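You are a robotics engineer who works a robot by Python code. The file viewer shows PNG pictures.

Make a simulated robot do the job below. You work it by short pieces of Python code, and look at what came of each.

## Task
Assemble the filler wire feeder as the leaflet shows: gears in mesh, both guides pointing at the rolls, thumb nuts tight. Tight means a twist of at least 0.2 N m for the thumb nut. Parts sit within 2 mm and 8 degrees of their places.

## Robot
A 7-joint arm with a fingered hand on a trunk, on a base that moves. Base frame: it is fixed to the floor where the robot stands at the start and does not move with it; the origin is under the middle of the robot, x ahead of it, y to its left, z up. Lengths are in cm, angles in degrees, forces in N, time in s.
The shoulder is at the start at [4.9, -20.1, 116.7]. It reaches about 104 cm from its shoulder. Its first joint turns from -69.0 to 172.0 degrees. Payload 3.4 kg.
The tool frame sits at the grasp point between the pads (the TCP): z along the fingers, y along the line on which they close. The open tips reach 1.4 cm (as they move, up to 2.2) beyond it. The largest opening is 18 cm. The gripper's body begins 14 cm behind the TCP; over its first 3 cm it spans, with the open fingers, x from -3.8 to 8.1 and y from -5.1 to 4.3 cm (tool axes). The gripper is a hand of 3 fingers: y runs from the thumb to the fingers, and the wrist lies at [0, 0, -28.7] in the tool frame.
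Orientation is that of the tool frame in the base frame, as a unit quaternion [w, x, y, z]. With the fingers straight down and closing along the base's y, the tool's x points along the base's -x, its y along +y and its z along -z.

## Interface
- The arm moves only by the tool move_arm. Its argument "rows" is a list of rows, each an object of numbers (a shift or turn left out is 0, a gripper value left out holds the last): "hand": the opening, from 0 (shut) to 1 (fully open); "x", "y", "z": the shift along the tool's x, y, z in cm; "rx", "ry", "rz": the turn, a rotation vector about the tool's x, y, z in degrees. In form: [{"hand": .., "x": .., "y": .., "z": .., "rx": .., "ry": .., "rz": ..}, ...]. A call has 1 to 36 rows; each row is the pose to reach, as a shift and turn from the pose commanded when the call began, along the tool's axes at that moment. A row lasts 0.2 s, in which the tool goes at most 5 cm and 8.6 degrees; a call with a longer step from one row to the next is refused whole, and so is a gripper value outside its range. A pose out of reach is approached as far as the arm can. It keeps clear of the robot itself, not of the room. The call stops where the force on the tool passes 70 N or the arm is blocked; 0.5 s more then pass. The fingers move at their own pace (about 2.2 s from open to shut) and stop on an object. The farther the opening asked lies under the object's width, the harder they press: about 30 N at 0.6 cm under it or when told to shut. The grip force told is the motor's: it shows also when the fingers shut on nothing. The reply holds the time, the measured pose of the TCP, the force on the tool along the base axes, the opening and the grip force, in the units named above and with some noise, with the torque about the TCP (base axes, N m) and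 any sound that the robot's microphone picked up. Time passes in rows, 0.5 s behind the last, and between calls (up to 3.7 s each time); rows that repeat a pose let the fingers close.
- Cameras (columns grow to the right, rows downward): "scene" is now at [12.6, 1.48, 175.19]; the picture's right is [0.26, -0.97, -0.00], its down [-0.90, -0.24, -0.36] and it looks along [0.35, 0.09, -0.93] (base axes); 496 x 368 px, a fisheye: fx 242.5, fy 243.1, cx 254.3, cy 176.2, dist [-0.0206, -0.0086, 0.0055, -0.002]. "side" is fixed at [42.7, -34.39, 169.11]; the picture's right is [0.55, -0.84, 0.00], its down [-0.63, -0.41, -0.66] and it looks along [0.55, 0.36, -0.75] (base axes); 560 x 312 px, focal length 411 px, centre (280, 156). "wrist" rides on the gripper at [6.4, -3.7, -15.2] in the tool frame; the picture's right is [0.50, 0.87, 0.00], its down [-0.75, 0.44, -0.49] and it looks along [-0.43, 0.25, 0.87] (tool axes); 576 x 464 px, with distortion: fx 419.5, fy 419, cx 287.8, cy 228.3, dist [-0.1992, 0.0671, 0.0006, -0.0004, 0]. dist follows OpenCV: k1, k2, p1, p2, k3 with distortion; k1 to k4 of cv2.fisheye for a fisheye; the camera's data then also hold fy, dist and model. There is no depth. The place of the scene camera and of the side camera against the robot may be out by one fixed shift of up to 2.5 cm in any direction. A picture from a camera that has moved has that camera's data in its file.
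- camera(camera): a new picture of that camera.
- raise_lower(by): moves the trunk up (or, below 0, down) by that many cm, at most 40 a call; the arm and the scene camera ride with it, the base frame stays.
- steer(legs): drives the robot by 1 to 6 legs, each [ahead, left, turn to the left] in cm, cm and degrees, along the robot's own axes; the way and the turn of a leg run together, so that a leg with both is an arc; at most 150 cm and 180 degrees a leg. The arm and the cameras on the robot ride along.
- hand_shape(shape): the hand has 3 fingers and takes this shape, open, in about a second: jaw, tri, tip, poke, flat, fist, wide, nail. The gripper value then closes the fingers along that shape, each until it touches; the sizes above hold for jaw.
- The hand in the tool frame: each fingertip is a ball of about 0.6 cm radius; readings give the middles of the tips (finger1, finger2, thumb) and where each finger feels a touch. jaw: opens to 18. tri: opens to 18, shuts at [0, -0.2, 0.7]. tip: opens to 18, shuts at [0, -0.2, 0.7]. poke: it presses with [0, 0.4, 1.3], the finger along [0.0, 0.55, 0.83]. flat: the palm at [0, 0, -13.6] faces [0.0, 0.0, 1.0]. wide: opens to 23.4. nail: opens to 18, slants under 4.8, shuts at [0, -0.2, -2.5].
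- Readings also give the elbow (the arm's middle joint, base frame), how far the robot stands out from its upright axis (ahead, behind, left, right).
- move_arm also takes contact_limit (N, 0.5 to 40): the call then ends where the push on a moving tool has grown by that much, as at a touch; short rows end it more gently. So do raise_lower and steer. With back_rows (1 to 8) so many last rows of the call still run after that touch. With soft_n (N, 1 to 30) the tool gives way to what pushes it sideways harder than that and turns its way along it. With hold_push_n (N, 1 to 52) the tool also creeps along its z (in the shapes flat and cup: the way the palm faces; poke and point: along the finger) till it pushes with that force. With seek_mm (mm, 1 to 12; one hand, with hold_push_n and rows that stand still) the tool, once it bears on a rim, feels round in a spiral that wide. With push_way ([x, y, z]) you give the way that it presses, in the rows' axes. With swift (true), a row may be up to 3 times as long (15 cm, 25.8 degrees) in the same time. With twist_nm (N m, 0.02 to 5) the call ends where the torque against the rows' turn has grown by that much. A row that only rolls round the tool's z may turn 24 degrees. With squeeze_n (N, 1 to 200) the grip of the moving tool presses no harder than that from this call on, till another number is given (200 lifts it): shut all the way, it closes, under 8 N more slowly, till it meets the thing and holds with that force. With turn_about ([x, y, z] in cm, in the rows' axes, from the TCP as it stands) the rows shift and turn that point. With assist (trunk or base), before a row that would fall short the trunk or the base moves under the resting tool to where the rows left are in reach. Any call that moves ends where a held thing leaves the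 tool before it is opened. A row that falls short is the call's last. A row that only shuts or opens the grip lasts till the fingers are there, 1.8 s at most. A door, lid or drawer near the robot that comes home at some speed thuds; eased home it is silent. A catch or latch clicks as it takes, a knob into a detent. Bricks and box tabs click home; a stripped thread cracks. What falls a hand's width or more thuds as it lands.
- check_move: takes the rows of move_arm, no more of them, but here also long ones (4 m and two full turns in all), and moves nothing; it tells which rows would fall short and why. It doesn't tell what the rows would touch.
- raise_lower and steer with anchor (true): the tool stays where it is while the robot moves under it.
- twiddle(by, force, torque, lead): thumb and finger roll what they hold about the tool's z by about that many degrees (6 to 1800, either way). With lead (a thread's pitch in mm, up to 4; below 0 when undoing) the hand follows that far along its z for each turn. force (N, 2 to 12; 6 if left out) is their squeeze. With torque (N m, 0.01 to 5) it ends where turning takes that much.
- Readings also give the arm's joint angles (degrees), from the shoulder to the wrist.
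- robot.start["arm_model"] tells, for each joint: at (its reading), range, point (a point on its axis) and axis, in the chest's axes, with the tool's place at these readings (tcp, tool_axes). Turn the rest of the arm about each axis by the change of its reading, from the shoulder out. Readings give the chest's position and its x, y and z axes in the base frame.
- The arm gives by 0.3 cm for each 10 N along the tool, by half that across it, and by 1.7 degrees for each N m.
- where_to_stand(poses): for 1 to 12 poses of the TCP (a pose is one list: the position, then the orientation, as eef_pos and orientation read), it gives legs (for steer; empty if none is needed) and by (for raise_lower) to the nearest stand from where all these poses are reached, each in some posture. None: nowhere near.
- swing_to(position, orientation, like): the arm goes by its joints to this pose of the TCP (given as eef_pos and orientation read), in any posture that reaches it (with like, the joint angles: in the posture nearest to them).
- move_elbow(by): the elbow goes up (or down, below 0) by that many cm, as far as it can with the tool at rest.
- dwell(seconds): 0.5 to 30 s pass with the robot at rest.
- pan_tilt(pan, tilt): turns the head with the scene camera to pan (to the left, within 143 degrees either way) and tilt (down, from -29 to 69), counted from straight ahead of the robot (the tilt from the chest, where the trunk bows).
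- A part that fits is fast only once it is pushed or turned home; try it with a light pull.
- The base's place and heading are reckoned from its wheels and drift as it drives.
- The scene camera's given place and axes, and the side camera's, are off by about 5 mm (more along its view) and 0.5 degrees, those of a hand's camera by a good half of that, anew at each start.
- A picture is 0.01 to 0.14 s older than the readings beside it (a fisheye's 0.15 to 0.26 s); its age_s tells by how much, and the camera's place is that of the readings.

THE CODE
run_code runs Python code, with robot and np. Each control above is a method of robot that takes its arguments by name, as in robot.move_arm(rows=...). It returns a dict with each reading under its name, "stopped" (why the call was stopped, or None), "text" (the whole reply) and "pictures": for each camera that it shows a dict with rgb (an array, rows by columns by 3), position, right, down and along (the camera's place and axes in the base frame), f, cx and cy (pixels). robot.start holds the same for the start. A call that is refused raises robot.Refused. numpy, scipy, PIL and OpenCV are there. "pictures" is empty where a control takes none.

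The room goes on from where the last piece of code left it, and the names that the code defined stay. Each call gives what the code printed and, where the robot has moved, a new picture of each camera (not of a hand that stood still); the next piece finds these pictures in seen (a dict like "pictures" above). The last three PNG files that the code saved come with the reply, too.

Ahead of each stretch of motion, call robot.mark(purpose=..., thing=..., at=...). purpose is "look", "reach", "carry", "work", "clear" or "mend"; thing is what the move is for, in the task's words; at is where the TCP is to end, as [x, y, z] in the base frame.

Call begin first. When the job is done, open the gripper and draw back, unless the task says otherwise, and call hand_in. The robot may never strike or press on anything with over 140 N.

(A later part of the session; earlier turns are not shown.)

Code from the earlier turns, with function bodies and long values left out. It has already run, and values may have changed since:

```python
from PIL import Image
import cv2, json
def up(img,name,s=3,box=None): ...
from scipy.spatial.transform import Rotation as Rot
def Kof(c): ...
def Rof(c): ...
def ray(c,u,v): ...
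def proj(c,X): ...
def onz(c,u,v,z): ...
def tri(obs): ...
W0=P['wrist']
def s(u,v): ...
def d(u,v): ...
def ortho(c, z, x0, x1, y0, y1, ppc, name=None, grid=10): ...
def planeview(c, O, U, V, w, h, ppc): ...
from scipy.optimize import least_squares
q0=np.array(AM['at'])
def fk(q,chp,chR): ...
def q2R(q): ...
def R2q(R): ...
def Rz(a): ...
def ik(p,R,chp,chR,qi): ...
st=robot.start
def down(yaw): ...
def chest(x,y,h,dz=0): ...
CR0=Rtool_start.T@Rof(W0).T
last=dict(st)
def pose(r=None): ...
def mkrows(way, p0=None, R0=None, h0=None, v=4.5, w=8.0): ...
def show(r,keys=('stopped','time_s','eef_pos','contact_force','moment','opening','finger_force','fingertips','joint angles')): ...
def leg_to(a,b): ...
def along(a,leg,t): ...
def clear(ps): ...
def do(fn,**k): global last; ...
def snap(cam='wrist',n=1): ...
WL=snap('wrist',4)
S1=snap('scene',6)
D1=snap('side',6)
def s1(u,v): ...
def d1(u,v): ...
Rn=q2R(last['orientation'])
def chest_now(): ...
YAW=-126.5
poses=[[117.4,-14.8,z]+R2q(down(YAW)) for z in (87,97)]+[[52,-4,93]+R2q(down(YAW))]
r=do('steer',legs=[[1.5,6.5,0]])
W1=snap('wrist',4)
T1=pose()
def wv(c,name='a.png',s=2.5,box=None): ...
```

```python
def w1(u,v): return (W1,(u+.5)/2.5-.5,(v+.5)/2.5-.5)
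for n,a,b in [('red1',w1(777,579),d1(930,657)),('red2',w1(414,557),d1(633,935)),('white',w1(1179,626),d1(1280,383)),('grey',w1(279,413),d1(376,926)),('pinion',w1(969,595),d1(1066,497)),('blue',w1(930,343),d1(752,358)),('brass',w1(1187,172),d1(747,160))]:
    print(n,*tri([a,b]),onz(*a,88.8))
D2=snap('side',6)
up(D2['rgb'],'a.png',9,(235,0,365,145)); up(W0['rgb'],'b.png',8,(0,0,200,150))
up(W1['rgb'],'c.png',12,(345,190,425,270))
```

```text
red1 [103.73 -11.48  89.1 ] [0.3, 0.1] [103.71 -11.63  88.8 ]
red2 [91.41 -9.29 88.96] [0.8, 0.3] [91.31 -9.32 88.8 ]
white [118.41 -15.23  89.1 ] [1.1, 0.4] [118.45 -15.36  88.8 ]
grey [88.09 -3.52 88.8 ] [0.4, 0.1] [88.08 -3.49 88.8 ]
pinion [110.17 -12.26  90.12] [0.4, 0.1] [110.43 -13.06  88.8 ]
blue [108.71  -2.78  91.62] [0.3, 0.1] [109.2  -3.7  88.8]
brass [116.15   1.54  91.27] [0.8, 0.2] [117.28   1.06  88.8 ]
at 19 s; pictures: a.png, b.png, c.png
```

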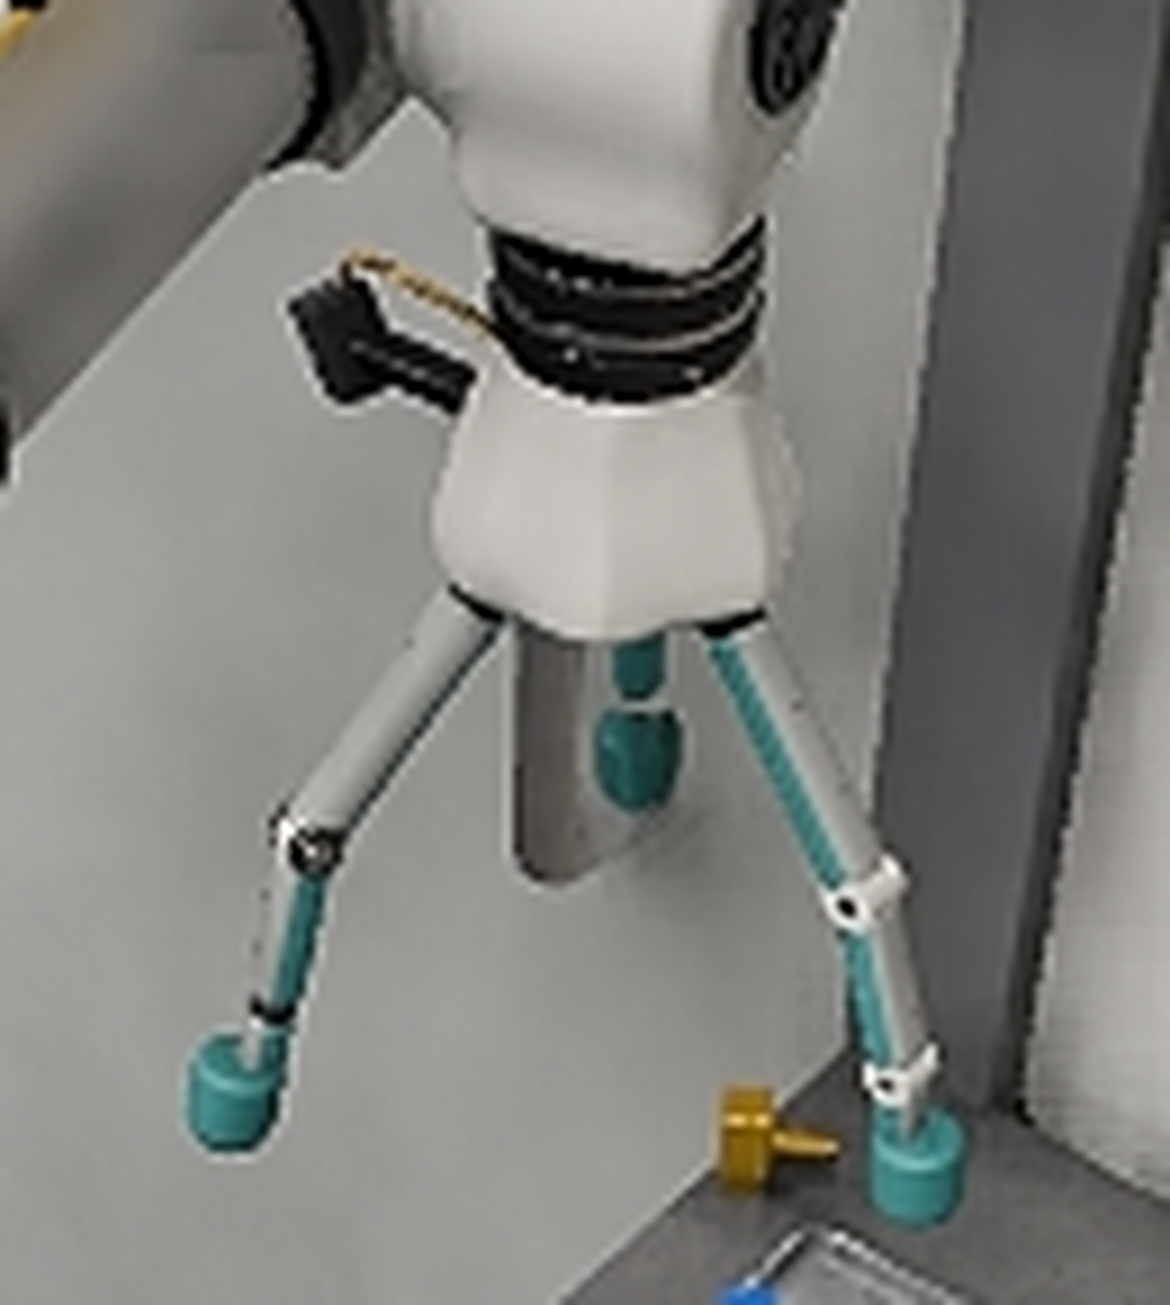

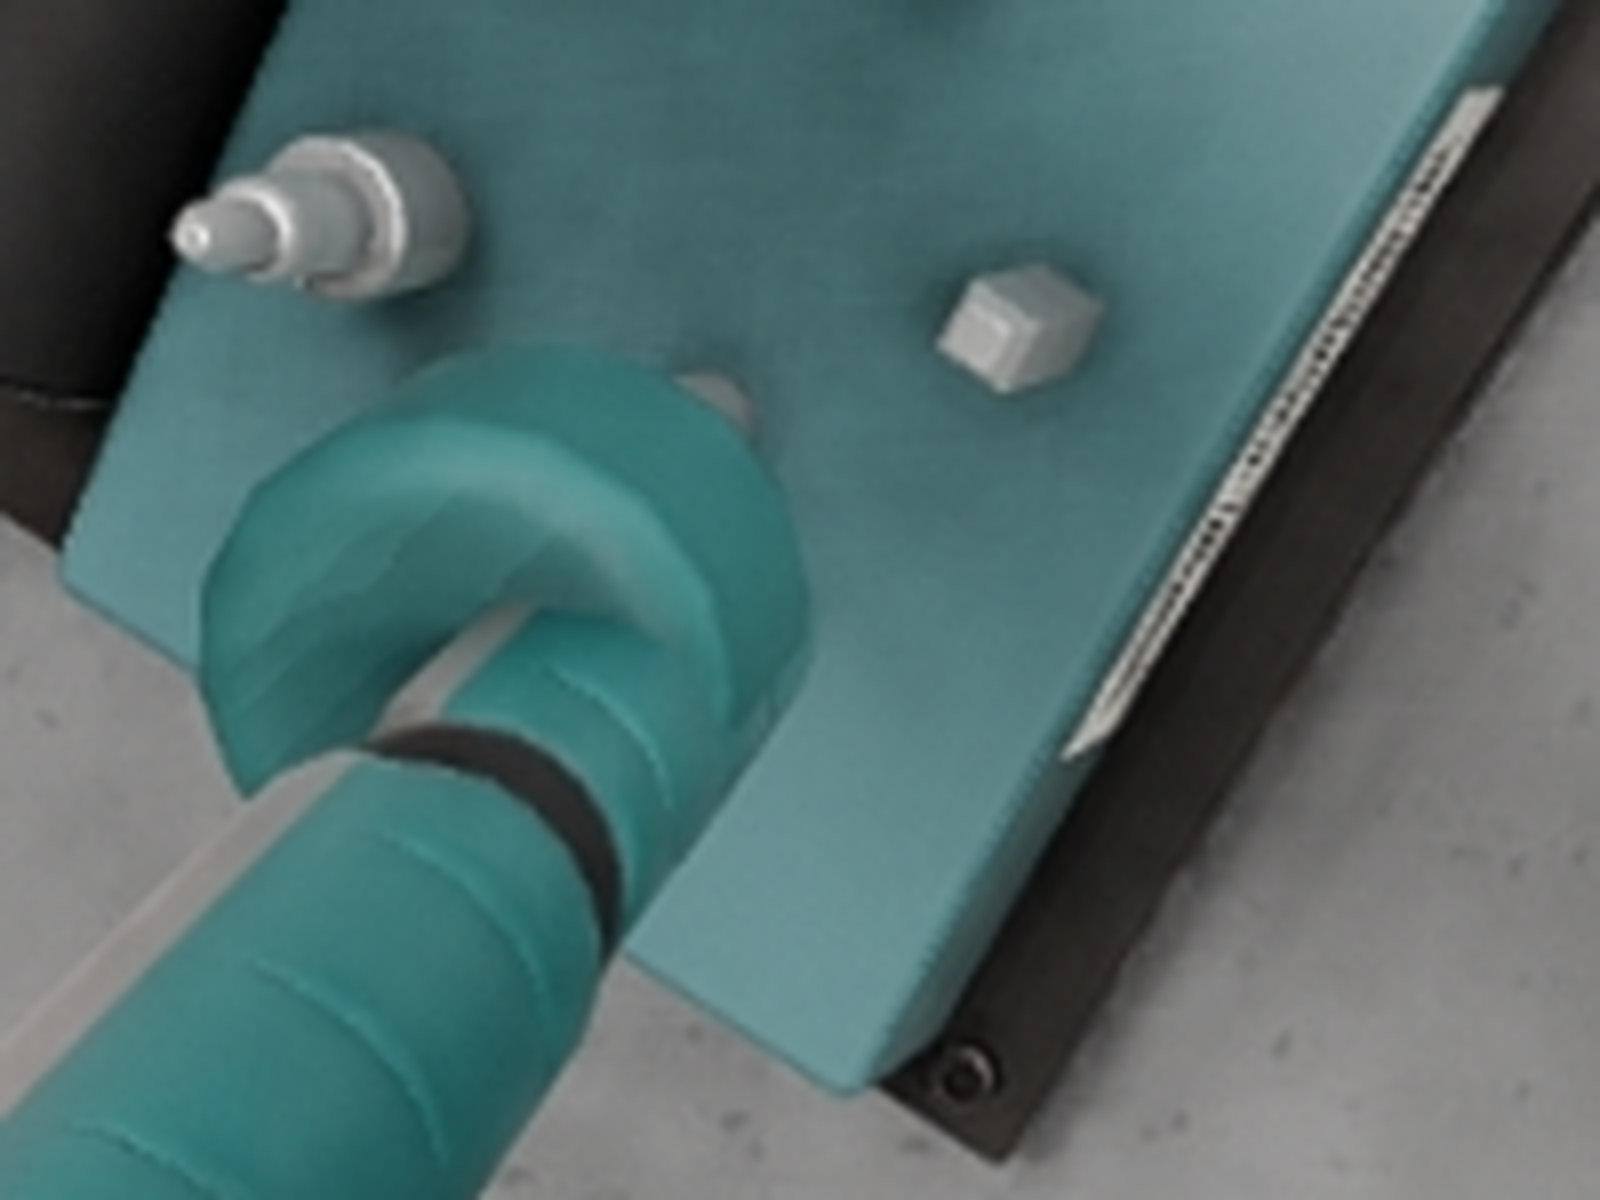

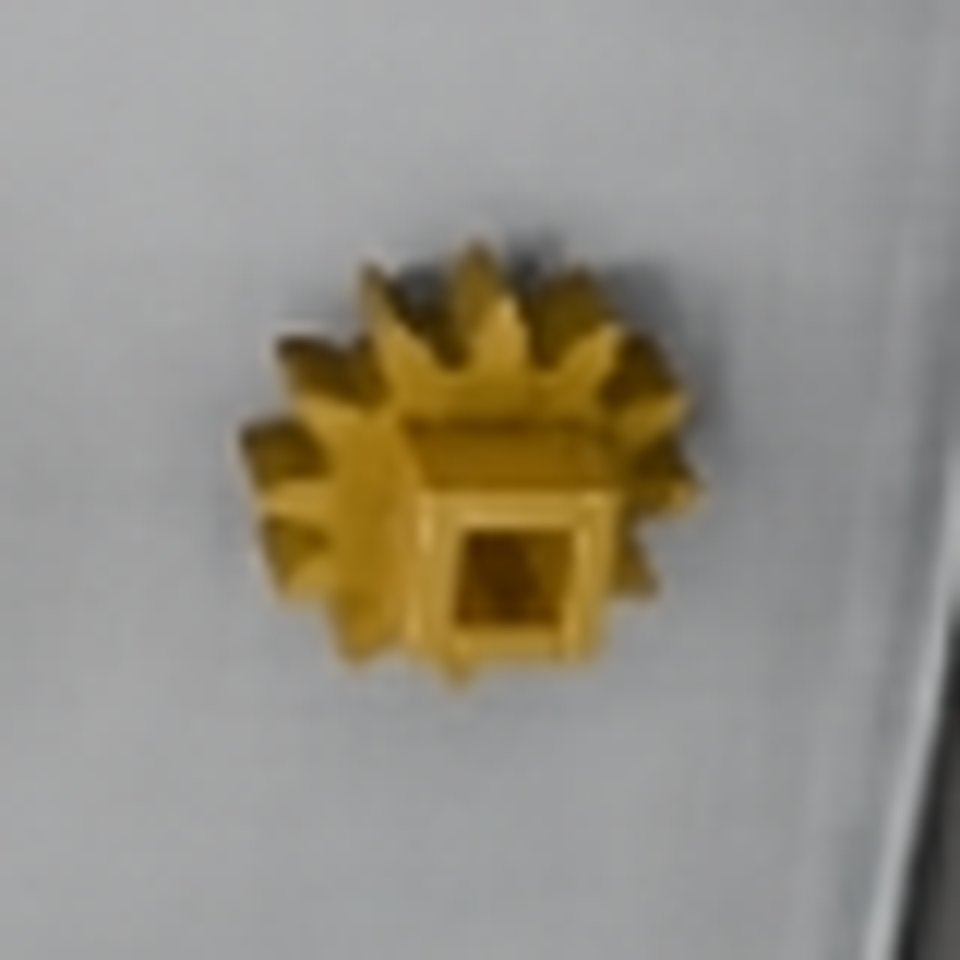

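```python
def hv(cm): return float(np.clip(cm/18.0,0,1))
r=do('move_arm',rows=mkrows([((109.6,-10.6,97),down(YAW),hv(5.2),2.2),((110.2,-12.2,93.5),down(YAW),hv(5.2),1.5)])); show(r)
W2=snap('wrist',4); T2=pose(); wv(W2)
D3=snap('side',6); up(D3['rgb'],'b.png',8,(290,20,420,200))
```

```text
stopped None; time_s 21.8; eef_pos [110.58, -12.01, 93.35]; contact_force [0.2, 0.1, 0.3]; moment [0.02, -0.01, -0.03]; opening 5.15; finger_force 0.0; fingertips [[2.71, 1.52, 0.69], [-2.85, 1.58, 0.69], [0.08, -3.32, 0.74]]; joint angles [104.3, -0.4, -92.6, 86.1, 99.3, -88.2, 29.0]
at 22 s; pictures: scene, wrist, side, a.png, b.png
```

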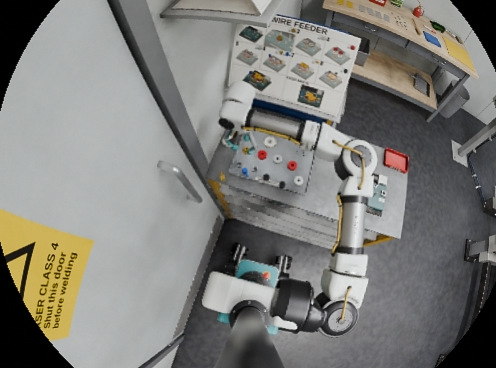

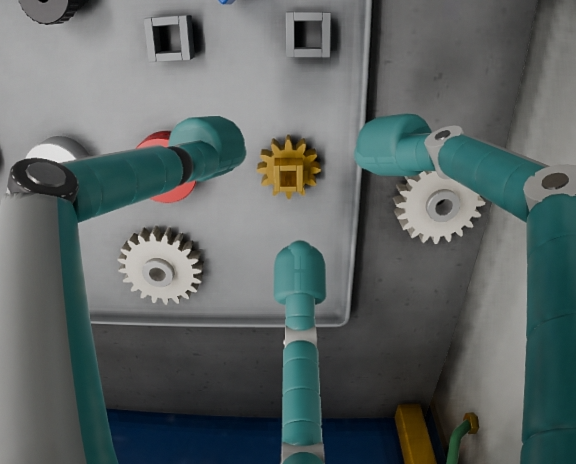

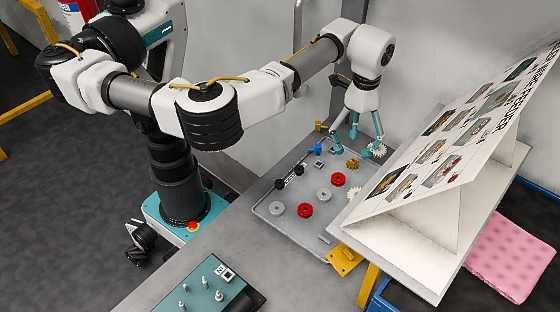

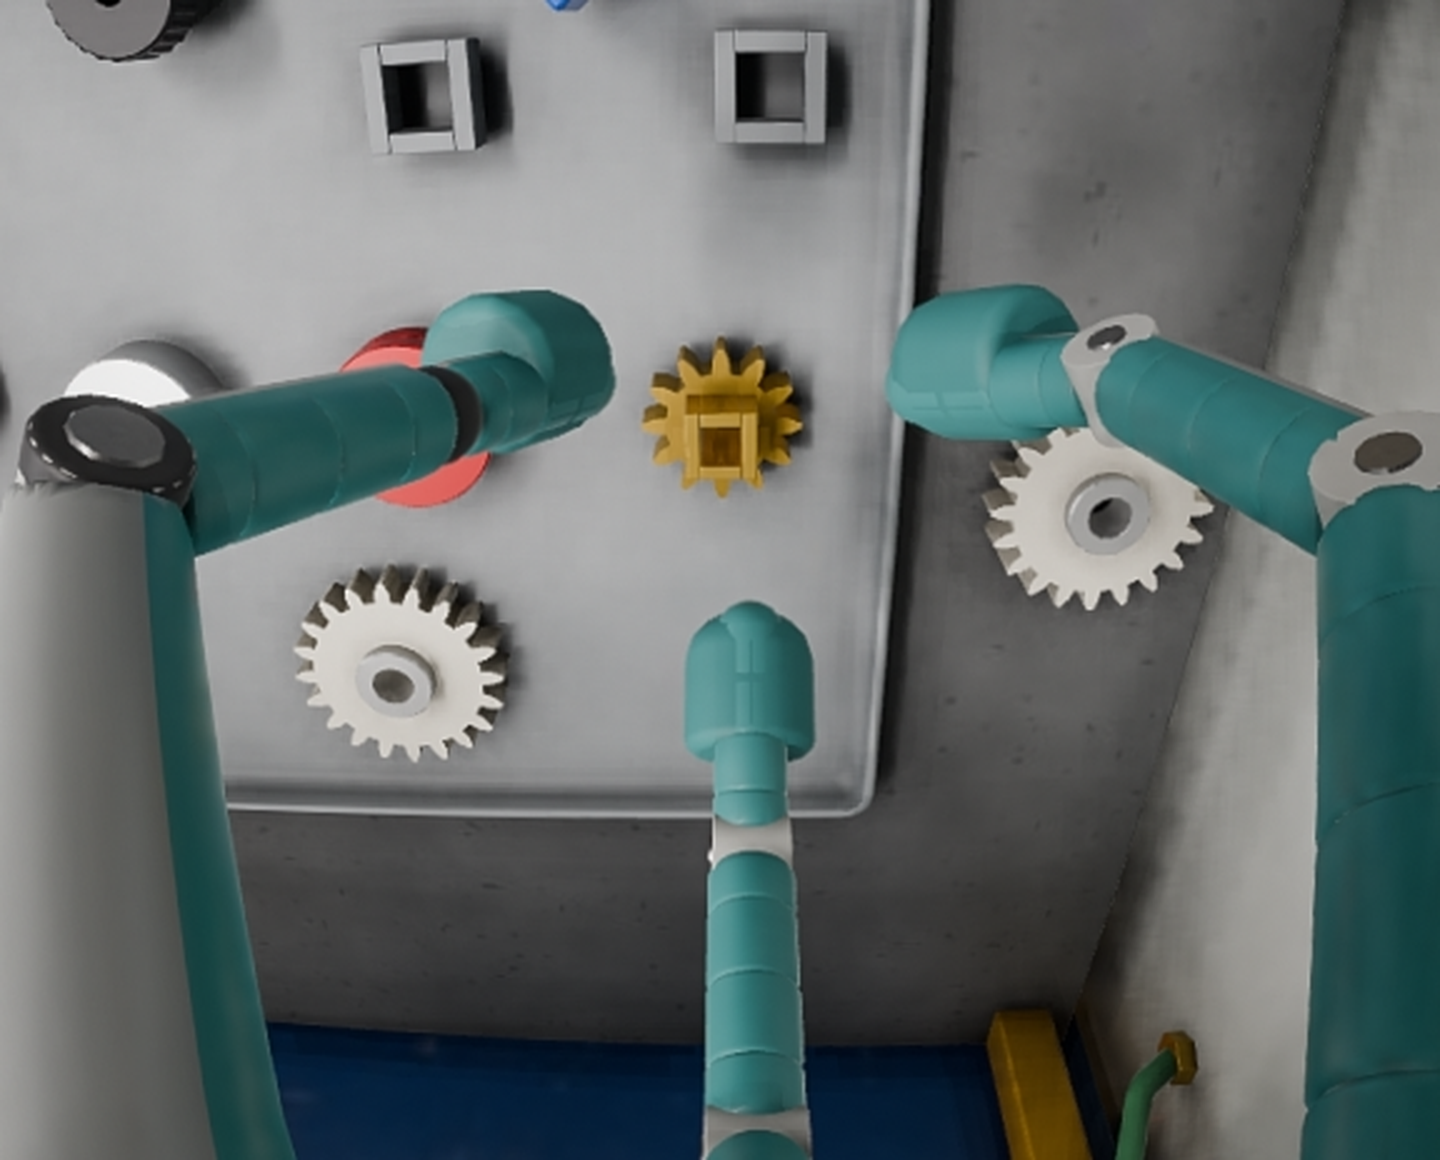

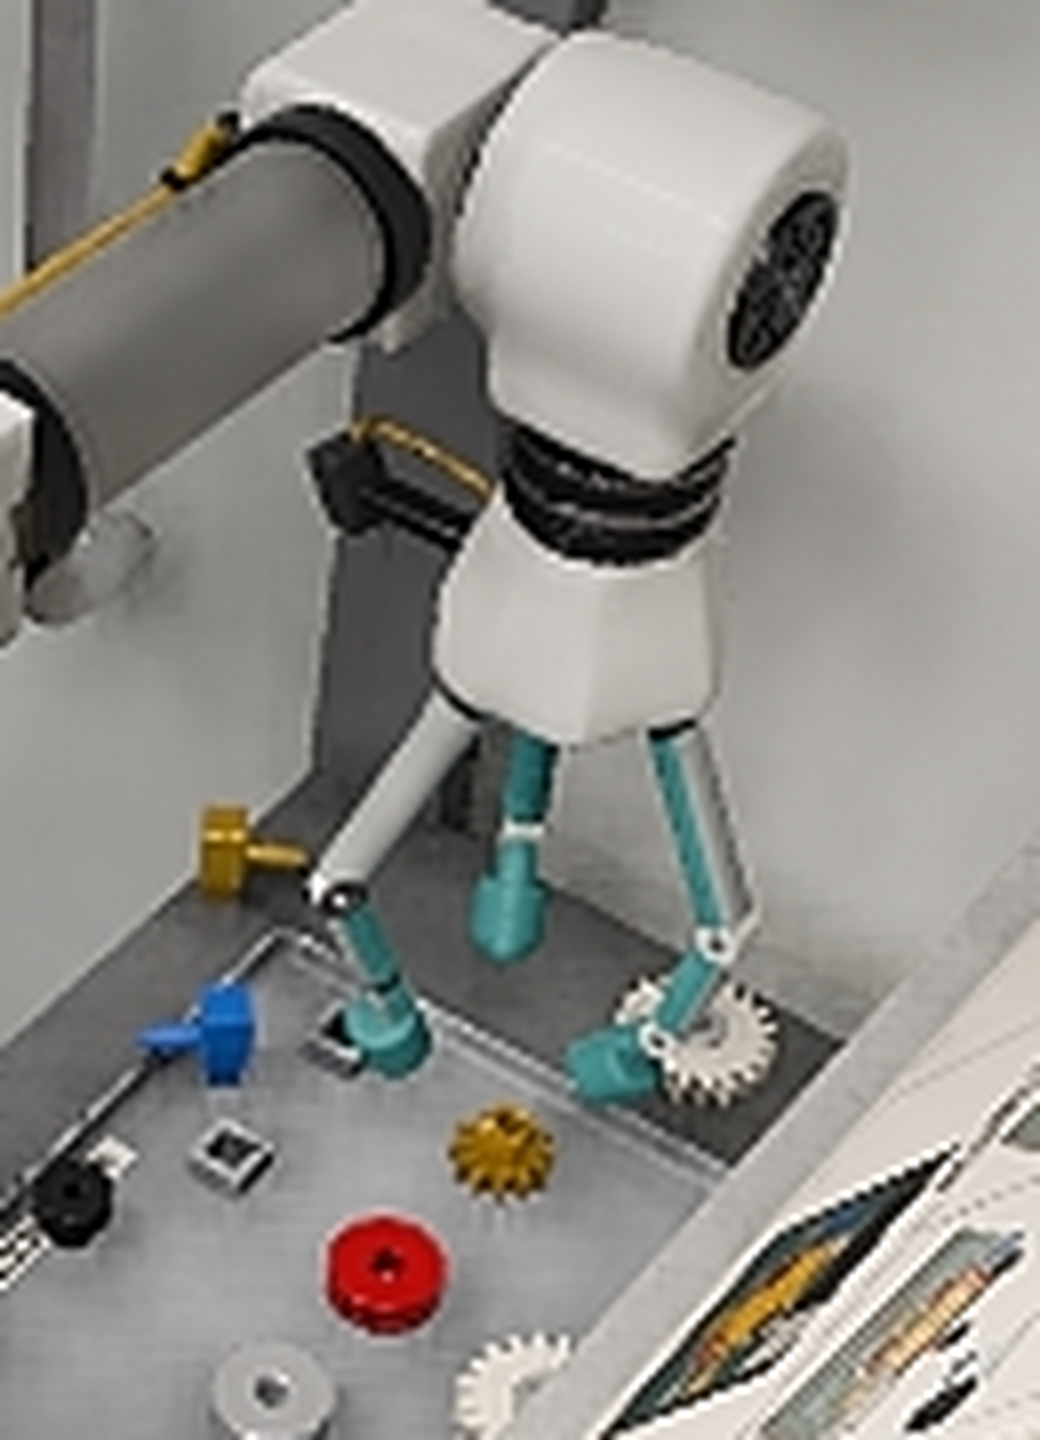

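```python
def crop(c,center,half=40,s=10,pts=None,lines=None):
    u0,v0=int(round(center[0]))-half,int(round(center[1]))-half
    im=np.array(Image.fromarray(c['rgb']).crop((u0,v0,u0+2*half,v0+2*half)).resize((2*half*s,2*half*s),Image.BICUBIC))
    f=lambda p:(int(round(((p[0]-u0+.5)*s-.5)*16)),int(round(((p[1]-v0+.5)*s-.5)*16)))
    for p in (pts if pts is not None else []): cv2.circle(im,f(p),32,(255,0,255),-1,cv2.LINE_AA,4)
    for L in (lines or []):
        for a,b in zip(L[:-1],L[1:]): cv2.line(im,f(a),f(b),(0,255,0),1,cv2.LINE_AA,4)
    for k in range((u0+9)//10*10,u0+2*half,10):
        x=int((k-u0+.5)*s);cv2.line(im,(x,0),(x,8),(255,255,0),1);cv2.putText(im,str(k),(x-12,20),0,.4,(255,255,0),1)
    for k in range((v0+9)//10*10,v0+2*half,10):
        y=int((k-v0+.5)*s);cv2.line(im,(0,y),(8,y),(255,255,0),1);cv2.putText(im,str(k),(10,y+4),0,.4,(255,255,0),1)
    return im
def save(im,name='a.png'): Image.fromarray(im).save(name)
def sphere(c,X,rad):
    dd=X-c['position'];dd/=np.linalg.norm(dd);a=np.cross(dd,[1,0,0.2]);a/=np.linalg.norm(a);b=np.cross(dd,a)
    t=np.linspace(0,2*np.pi,40);return proj(c,X+rad*(np.outer(np.cos(t),a)+np.outer(np.sin(t),b)))
def circ(c,X,rad,R=np.eye(3)):
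    t=np.linspace(0,2*np.pi,60);return proj(c,np.array(X)+rad*(np.outer(np.cos(t),R[:,0])+np.outer(np.sin(t),R[:,1])))
tips=np.array(last['fingertips'])@T2[1].T+T2[0]
save(np.hstack([crop(W2,proj(W2,t)[0],30,9,lines=[sphere(W2,t,.6)]) for t in tips]))
print(T2[1].T@(W2['position']-T2[0]),T1[1].T@(W1['position']-T1[0]))
def w2(u,v): return (W2,(u+.5)/2.5-.5,(v+.5)/2.5-.5)
for n,a,b in [('pinion',w1(969,595),w2(721,447)),('white1',w1(1179,626),w2(1107,516)),('white2',w1(736,729),w2(391,685)),('sock',w1(1013,398),w2(770,86)),('sock2',w1(811,396),w2(418,98)),('speck',w1(1022,803),w2(868,812))]:
    print(n,*tri([a,b]))
```

```text
[  6.29  -3.61 -15.36] [  6.44  -3.61 -15.16]
pinion [110.43 -13.04  88.81] [0.2, 0.4]
white1 [118.99 -16.14  87.69] [0.1, 0.1]
white2 [101.58 -18.6   88.03] [0.0, 0.1]
sock [112.17  -6.2   87.72] [0.3, 0.6]
sock2 [105.44  -5.49  87.63] [0.2, 0.4]
speck [113.04 -24.09  87.98] [0.0, 0.0]
at 22 s; pictures: a.png
```

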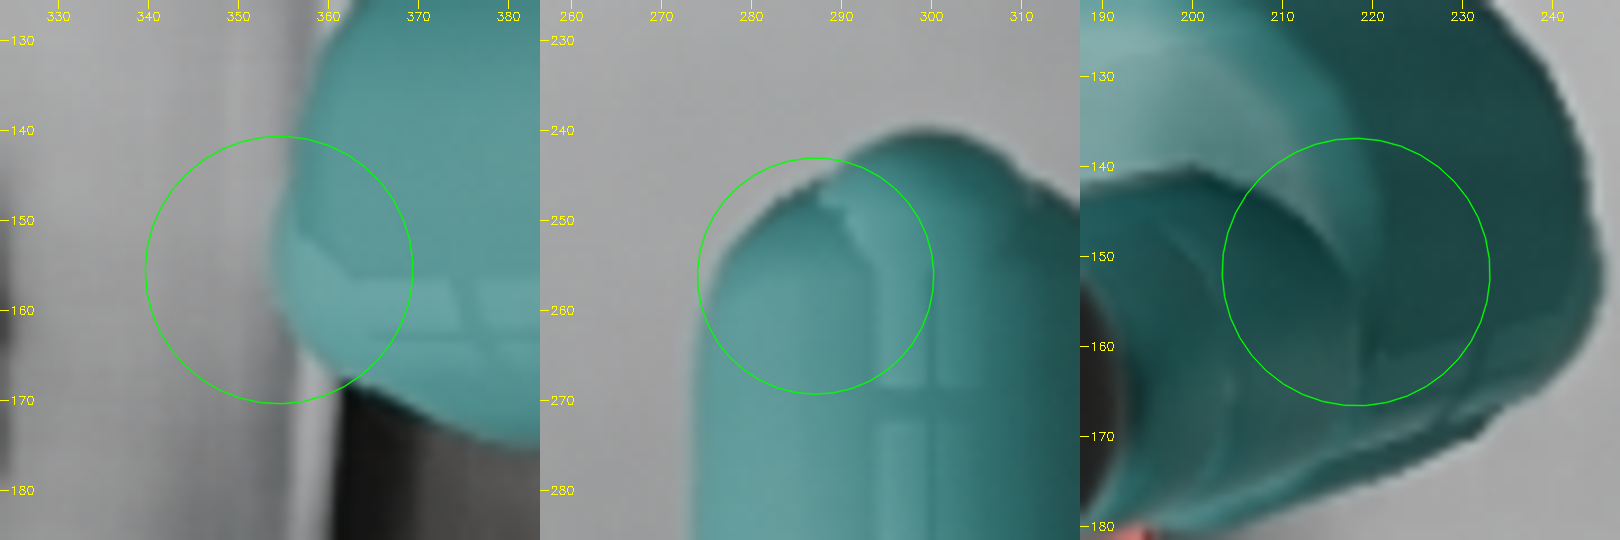

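```python
LOG=[]  # (eef pos, R, raw camera)
LOG+= [(np.array(st['eef_pos']),q2R(st['orientation']),W0),(T1[0],T1[1],W1),(T2[0],T2[1],W2)]
for p,R,c in LOG: print(R.T@(c['position']-p), np.degrees(Rot.from_matrix((R.T@Rof(c).T)@CR0.T).as_rotvec()))
# given mount: ideal geometry
CP=np.array([6.38,-3.68,-15.18]); 
a30=np.radians(30);tl=np.radians(29.4)
cr=np.array([np.sin(a30),np.cos(a30),0]); fw=np.array([-np.cos(a30),np.sin(a30),0])
CR=np.array([cr,fw*np.cos(tl)-np.array([0,0,1])*np.sin(tl),fw*np.sin(tl)+np.array([0,0,1])*np.cos(tl)]).T
print(CR.T, np.degrees(Rot.from_matrix(CR@CR0.T).as_rotvec()))
DELTA=np.array([-0.53,0.08,0,0,0,0.])
def cal(c,dl=None):
    dl=DELTA if dl is None else dl
    M=Rof(c).T; c2=dict(c); c2['position']=c['position']+M@dl[:3]
    M2=M@Rot.from_rotvec(np.radians(dl[3:])).as_matrix(); c2['right'],c2['down'],c2['along']=M2.T
    return c2
def toolof(c):
    U_,_,Vt=np.linalg.svd(Rof(c).T); R=(U_@Vt)@CR.T; return c['position']-R@CP,R
def toolcam(dl=None):
    c=dict(W2); c['position']=CP.copy(); c['right'],c['down'],c['along']=CR.T; return cal(c,dl)
print(toolof(W2)[0],T2[0],toolof(W1)[0],T1[0])
TC=toolcam()
up(W2['rgb'],'a.png',7,(345,100,576,230)); up(W2['rgb'],'b.png',7,(0,100,255,230))
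up(D3['rgb'],'c.png',22,(328,125,392,165))
```

```text
[  6.33  -3.66 -14.98] [-0.  0. -0.]
[  6.44  -3.61 -15.16] [-0.15 -0.01  0.02]
[  6.29  -3.61 -15.36] [ 0.02 -0.01 -0.04]
[[ 0.5   0.87  0.  ]
 [-0.75  0.44 -0.49]
 [-0.43  0.25  0.87]] [-0.09  0.08 -0.07]
[110.54 -12.12  93.53] [110.58 -12.01  93.35] [102.84  -0.72 105.03] [102.76  -0.7  105.04]
at 22 s; pictures: a.png, b.png, c.png
```

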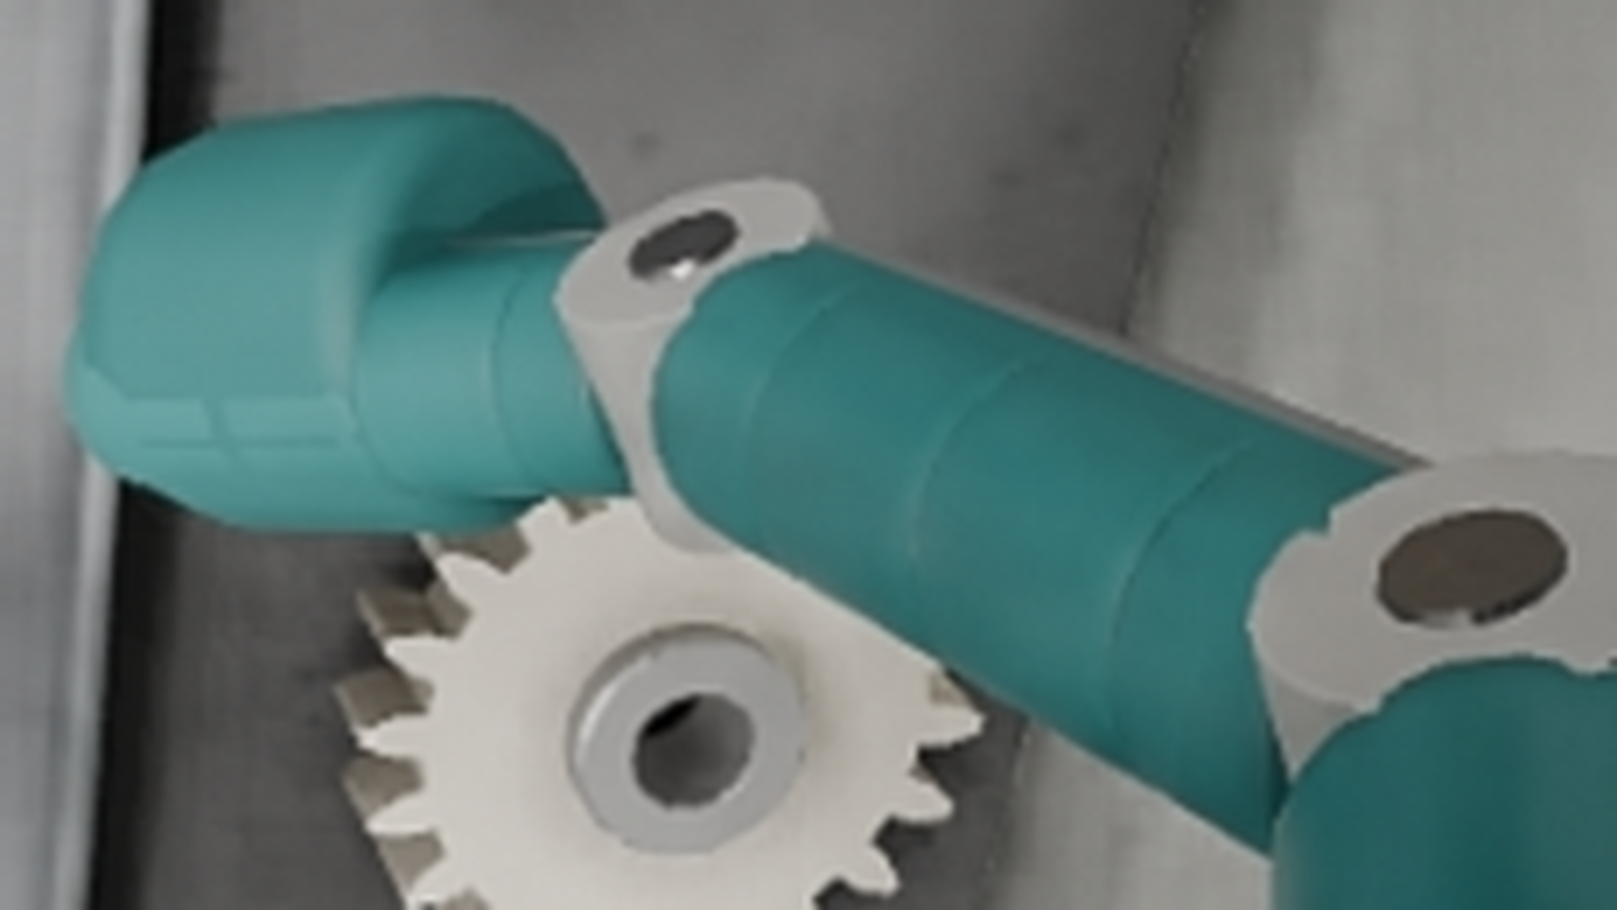

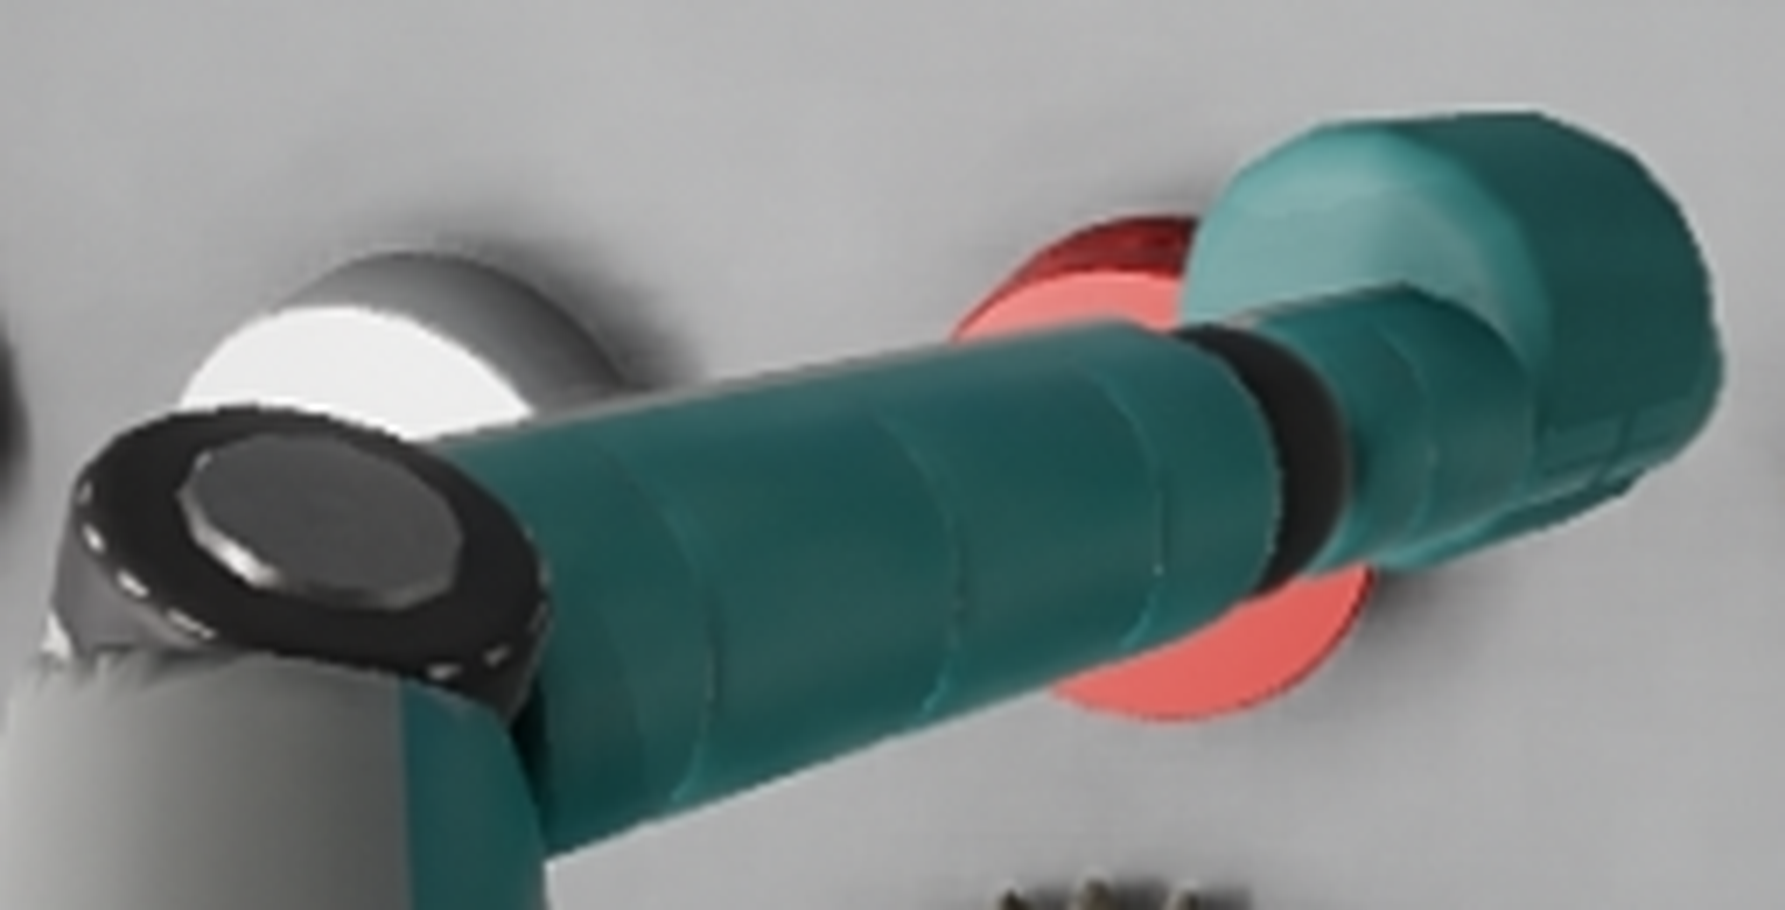

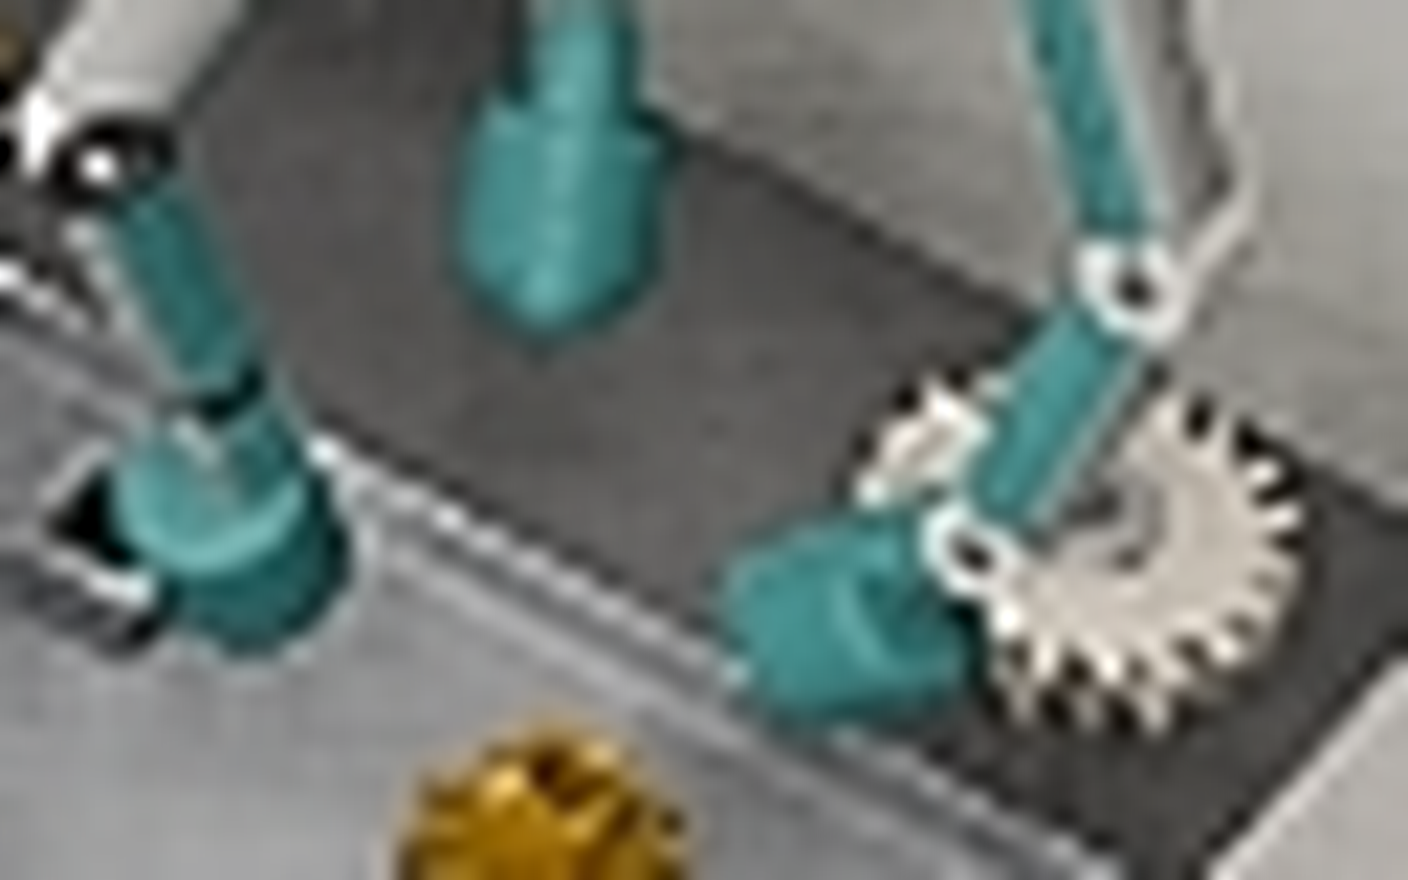

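```python
save(np.hstack([crop(W1,(384,230),24,17),crop(W2,(289,167),34,12)]),'a.png')
save(np.hstack([crop(W1,(295,287),34,12),crop(W2,(161,266),51,8)]),'b.png')
```

```text
at 22 s; pictures: a.png, b.png
```

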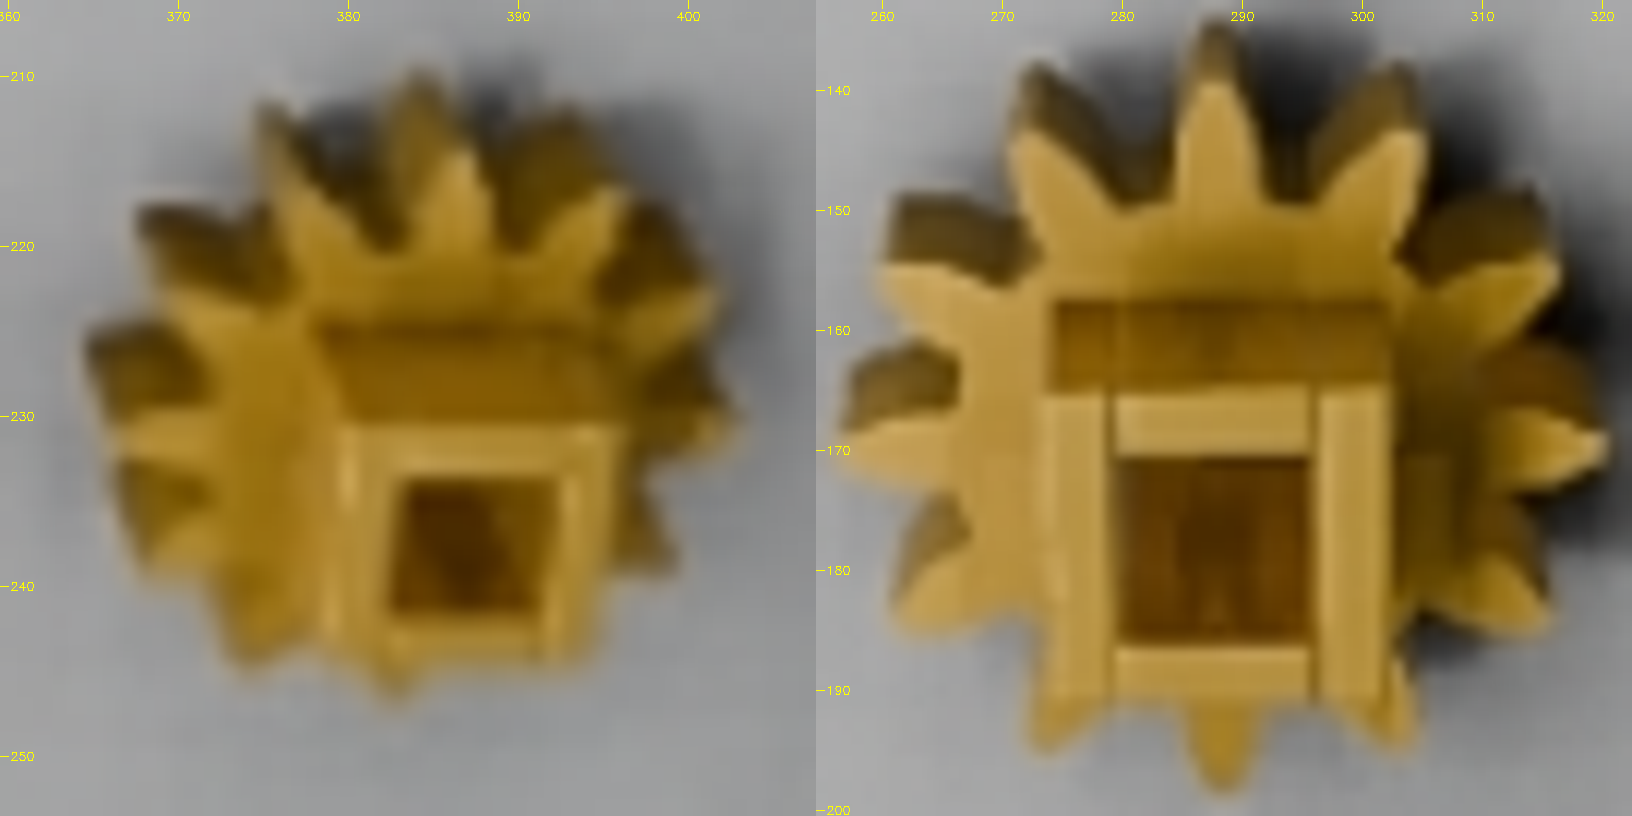

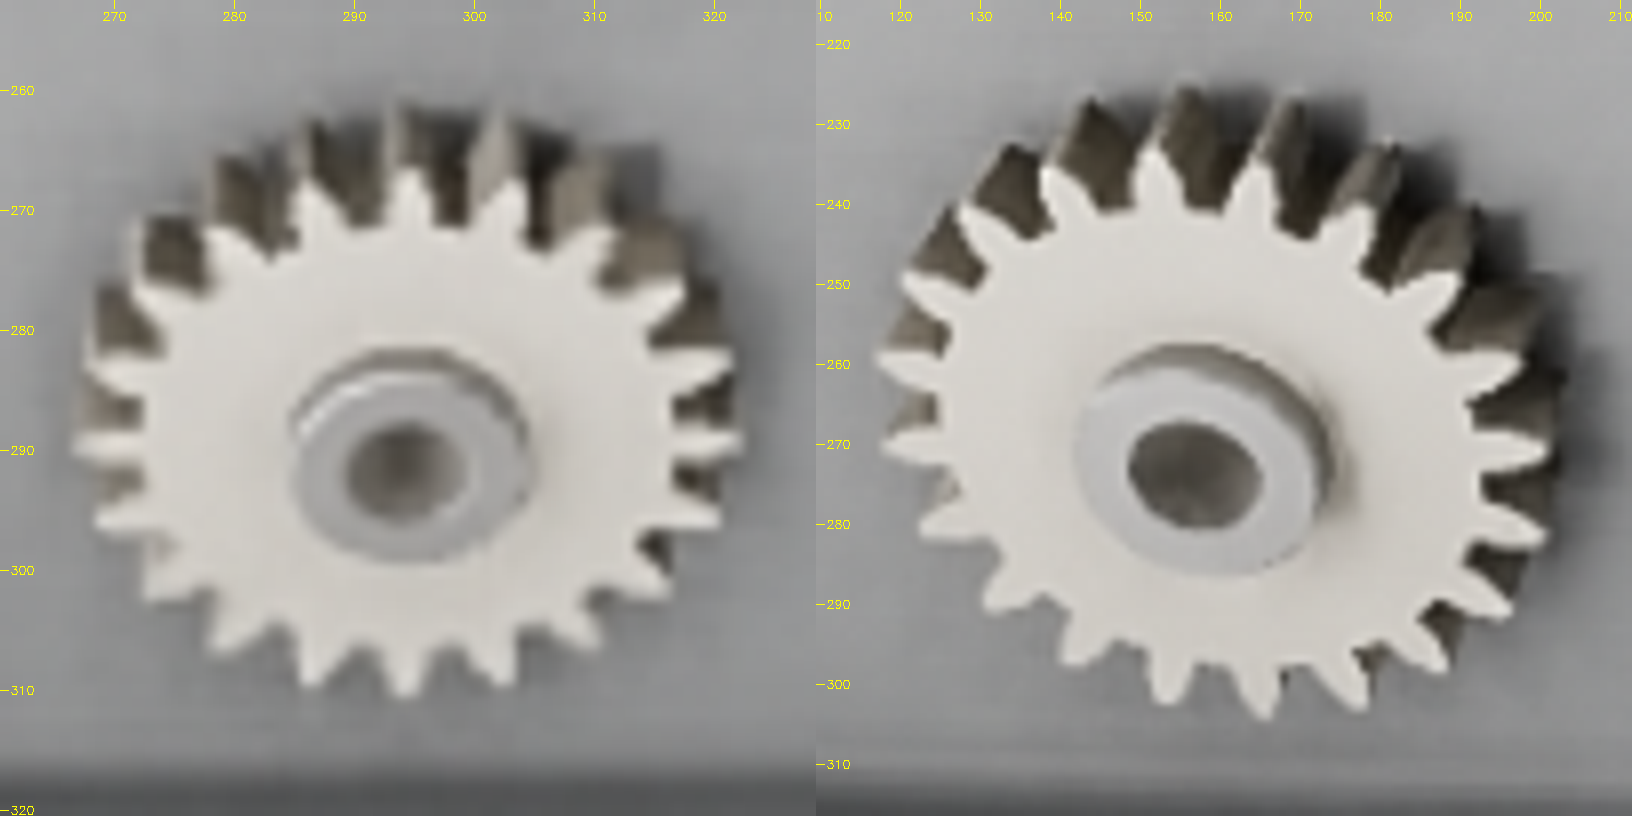

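```python
def cp(center,half,s,xoff=0):
    u0,v0=int(round(center[0]))-half,int(round(center[1]))-half
    return lambda x,y:(u0+(x-xoff+.5)/s-.5,v0+(y+.5)/s-.5)
A1=cp((384,230),24,17);A2=cp((289,167),34,12,816);B1=cp((295,287),34,12);B2=cp((161,266),51,8,816)
# tooth index k: angle = phi + k*pitch, k=0 pointing to +bx (picture right), positive to +by (picture up)
pin_top={id(W1):{0:A1(742,427),1:A1(717,292),2:A1(620,186),3:A1(463,150),6:A1(118,440),9:A1(395,705)},
         id(W2):{0:A2(1606,448),1:A2(1557,265),2:A2(1413,130),3:A2(1214,80),4:A2(1018,133),5:A2(882,272),6:A2(838,452),7:A2(895,622),8:A2(1042,752),9:A2(1224,795),10:A2(1406,748),11:A2(1549,620)}}
pin_bot={id(W1):{3:A1(423,66),4:A1(264,100),5:A1(138,213),6:A1(83,345)},id(W2):{2:A2(1402,62),3:A2(1214,18),4:A2(1034,62),5:A2(893,200)}}
pin_hole={id(W1):[A1(565,478),A1(402,478),A1(385,615),A1(540,613)],id(W2):[A2(1312,455),A2(1114,457),A2(1114,648),A2(1312,645)]}
g_top={id(W1):{0:B1(741,441),1:B1(732,357),2:B1(682,287),3:B1(610,228),4:B1(518,180),5:B1(410,168),6:B1(303,181),7:B1(209,229),8:B1(132,290),9:B1(86,364),10:B1(73,445),11:B1(94,521),12:B1(144,597),13:B1(212,655),14:B1(308,686),15:B1(404,697),16:B1(506,683),17:B1(598,648),18:B1(671,593),19:B1(721,520)},
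       id(W2):{0:B2(1550,449),1:B2(1522,359),2:B2(1459,275),3:B2(1369,207),4:B2(1260,161),5:B2(1151,146),6:B2(1046,164),7:B2(960,207),8:B2(903,276),9:B2(876,358),10:B2(882,446),11:B2(919,531),12:B2(985,606),13:B2(1066,664),14:B2(1165,704),15:B2(1265,719),16:B2(1362,709),17:B2(1443,671),18:B2(1511,612),19:B2(1547,537)}}
g_bot={id(W2):{5:B2(1186,86),6:B2(1089,98),7:B2(1008,145),4:B2(1290,98)}}
g_hole={id(W1):B1(406,473),id(W2):B2(1195,475)}
tips2=np.array([[2.71,1.52,0.69],[-2.85,1.58,0.69],[0.08,-3.32,0.74]]); RB=0.64
def pol(c,r,a,z): return np.array([c[0]+r*np.cos(np.radians(a)),c[1]+r*np.sin(np.radians(a)),z])
def res(x):
    dl=x[:6];px,py,pa,pr,pz0,pz1,pz2,ph,gx,gy,ga,gr,gz1,gz2=x[6:];out=[]
    for c in (W1,W2):
        cc=cal(c,dl);i=id(c)
        for k,uv in pin_top[i].items(): out+=list(proj(cc,pol((px,py),pr,pa+30*k,pz1))[0]-uv)
        for k,uv in pin_bot[i].items(): out+=list(proj(cc,pol((px,py),pr,pa+30*k,pz0))[0]-uv)
        for k,uv in enumerate(pin_hole[i]): out+=list(proj(cc,pol((px,py),ph*.7071,pa+45+90*k,pz2))[0]-uv)
        for k,uv in g_top[i].items(): out+=list(proj(cc,pol((gx,gy),gr,ga+18*k,gz1))[0]-uv)
        for k,uv in g_bot.get(i,{}).items(): out+=list(proj(cc,pol((gx,gy),gr,ga+18*k,pz0))[0]-uv)
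        out+=list(proj(cc,(gx,gy,gz2))[0]-g_hole[i])
    tc=toolcam(dl)
    s_=[sphere(tc,t,RB) for t in tips2]
    out+=[s_[0][:,0].min()-353.4,(s_[0][:,1].mean()-154)*.3,s_[1][:,1].min()-239.7,s_[1][:,0].mean()-299.6,s_[2][:,0].max()-245.6,(s_[2][:,1].mean()-151)*.3]
    out+=list(dl[:3]/.3*.3)+list(dl[3:]/.3*.3)
    return np.array(out)
x0=np.r_[DELTA,110,-13,-6,1.75,86.6,87.6,88.8,.8,101,-18.6,-6,2.75,87.6,88]
sol=least_squares(res,x0);print(sol.x[:6],sol.x[6:14],sol.x[14:],np.std(sol.fun),sol.fun[-12:])
cov=np.linalg.inv(sol.jac.T@sol.jac)*.3**2;print(np.sqrt(np.diag(cov)))
```

```text
[-0.54  0.33  0.28  0.12 -0.05 -0.11] [109.83 -13.34  -6.1    1.71  86.5   87.49  88.69   0.86] [101.02 -18.99  -6.19   2.72  87.49  87.87] 0.2465045214238151 [-0.31 -0.66  0.6  -0.44  0.67 -1.08 -0.54  0.33  0.28  0.12 -0.05 -0.11]
[0.02 0.03 0.06 0.08 0.05 0.12 0.01 0.03 0.18 0.01 0.07 0.07 0.07 0.01 0.03 0.04 0.13 0.01 0.07 0.07]
at 22 s; pictures: none, as the robot has not moved
```

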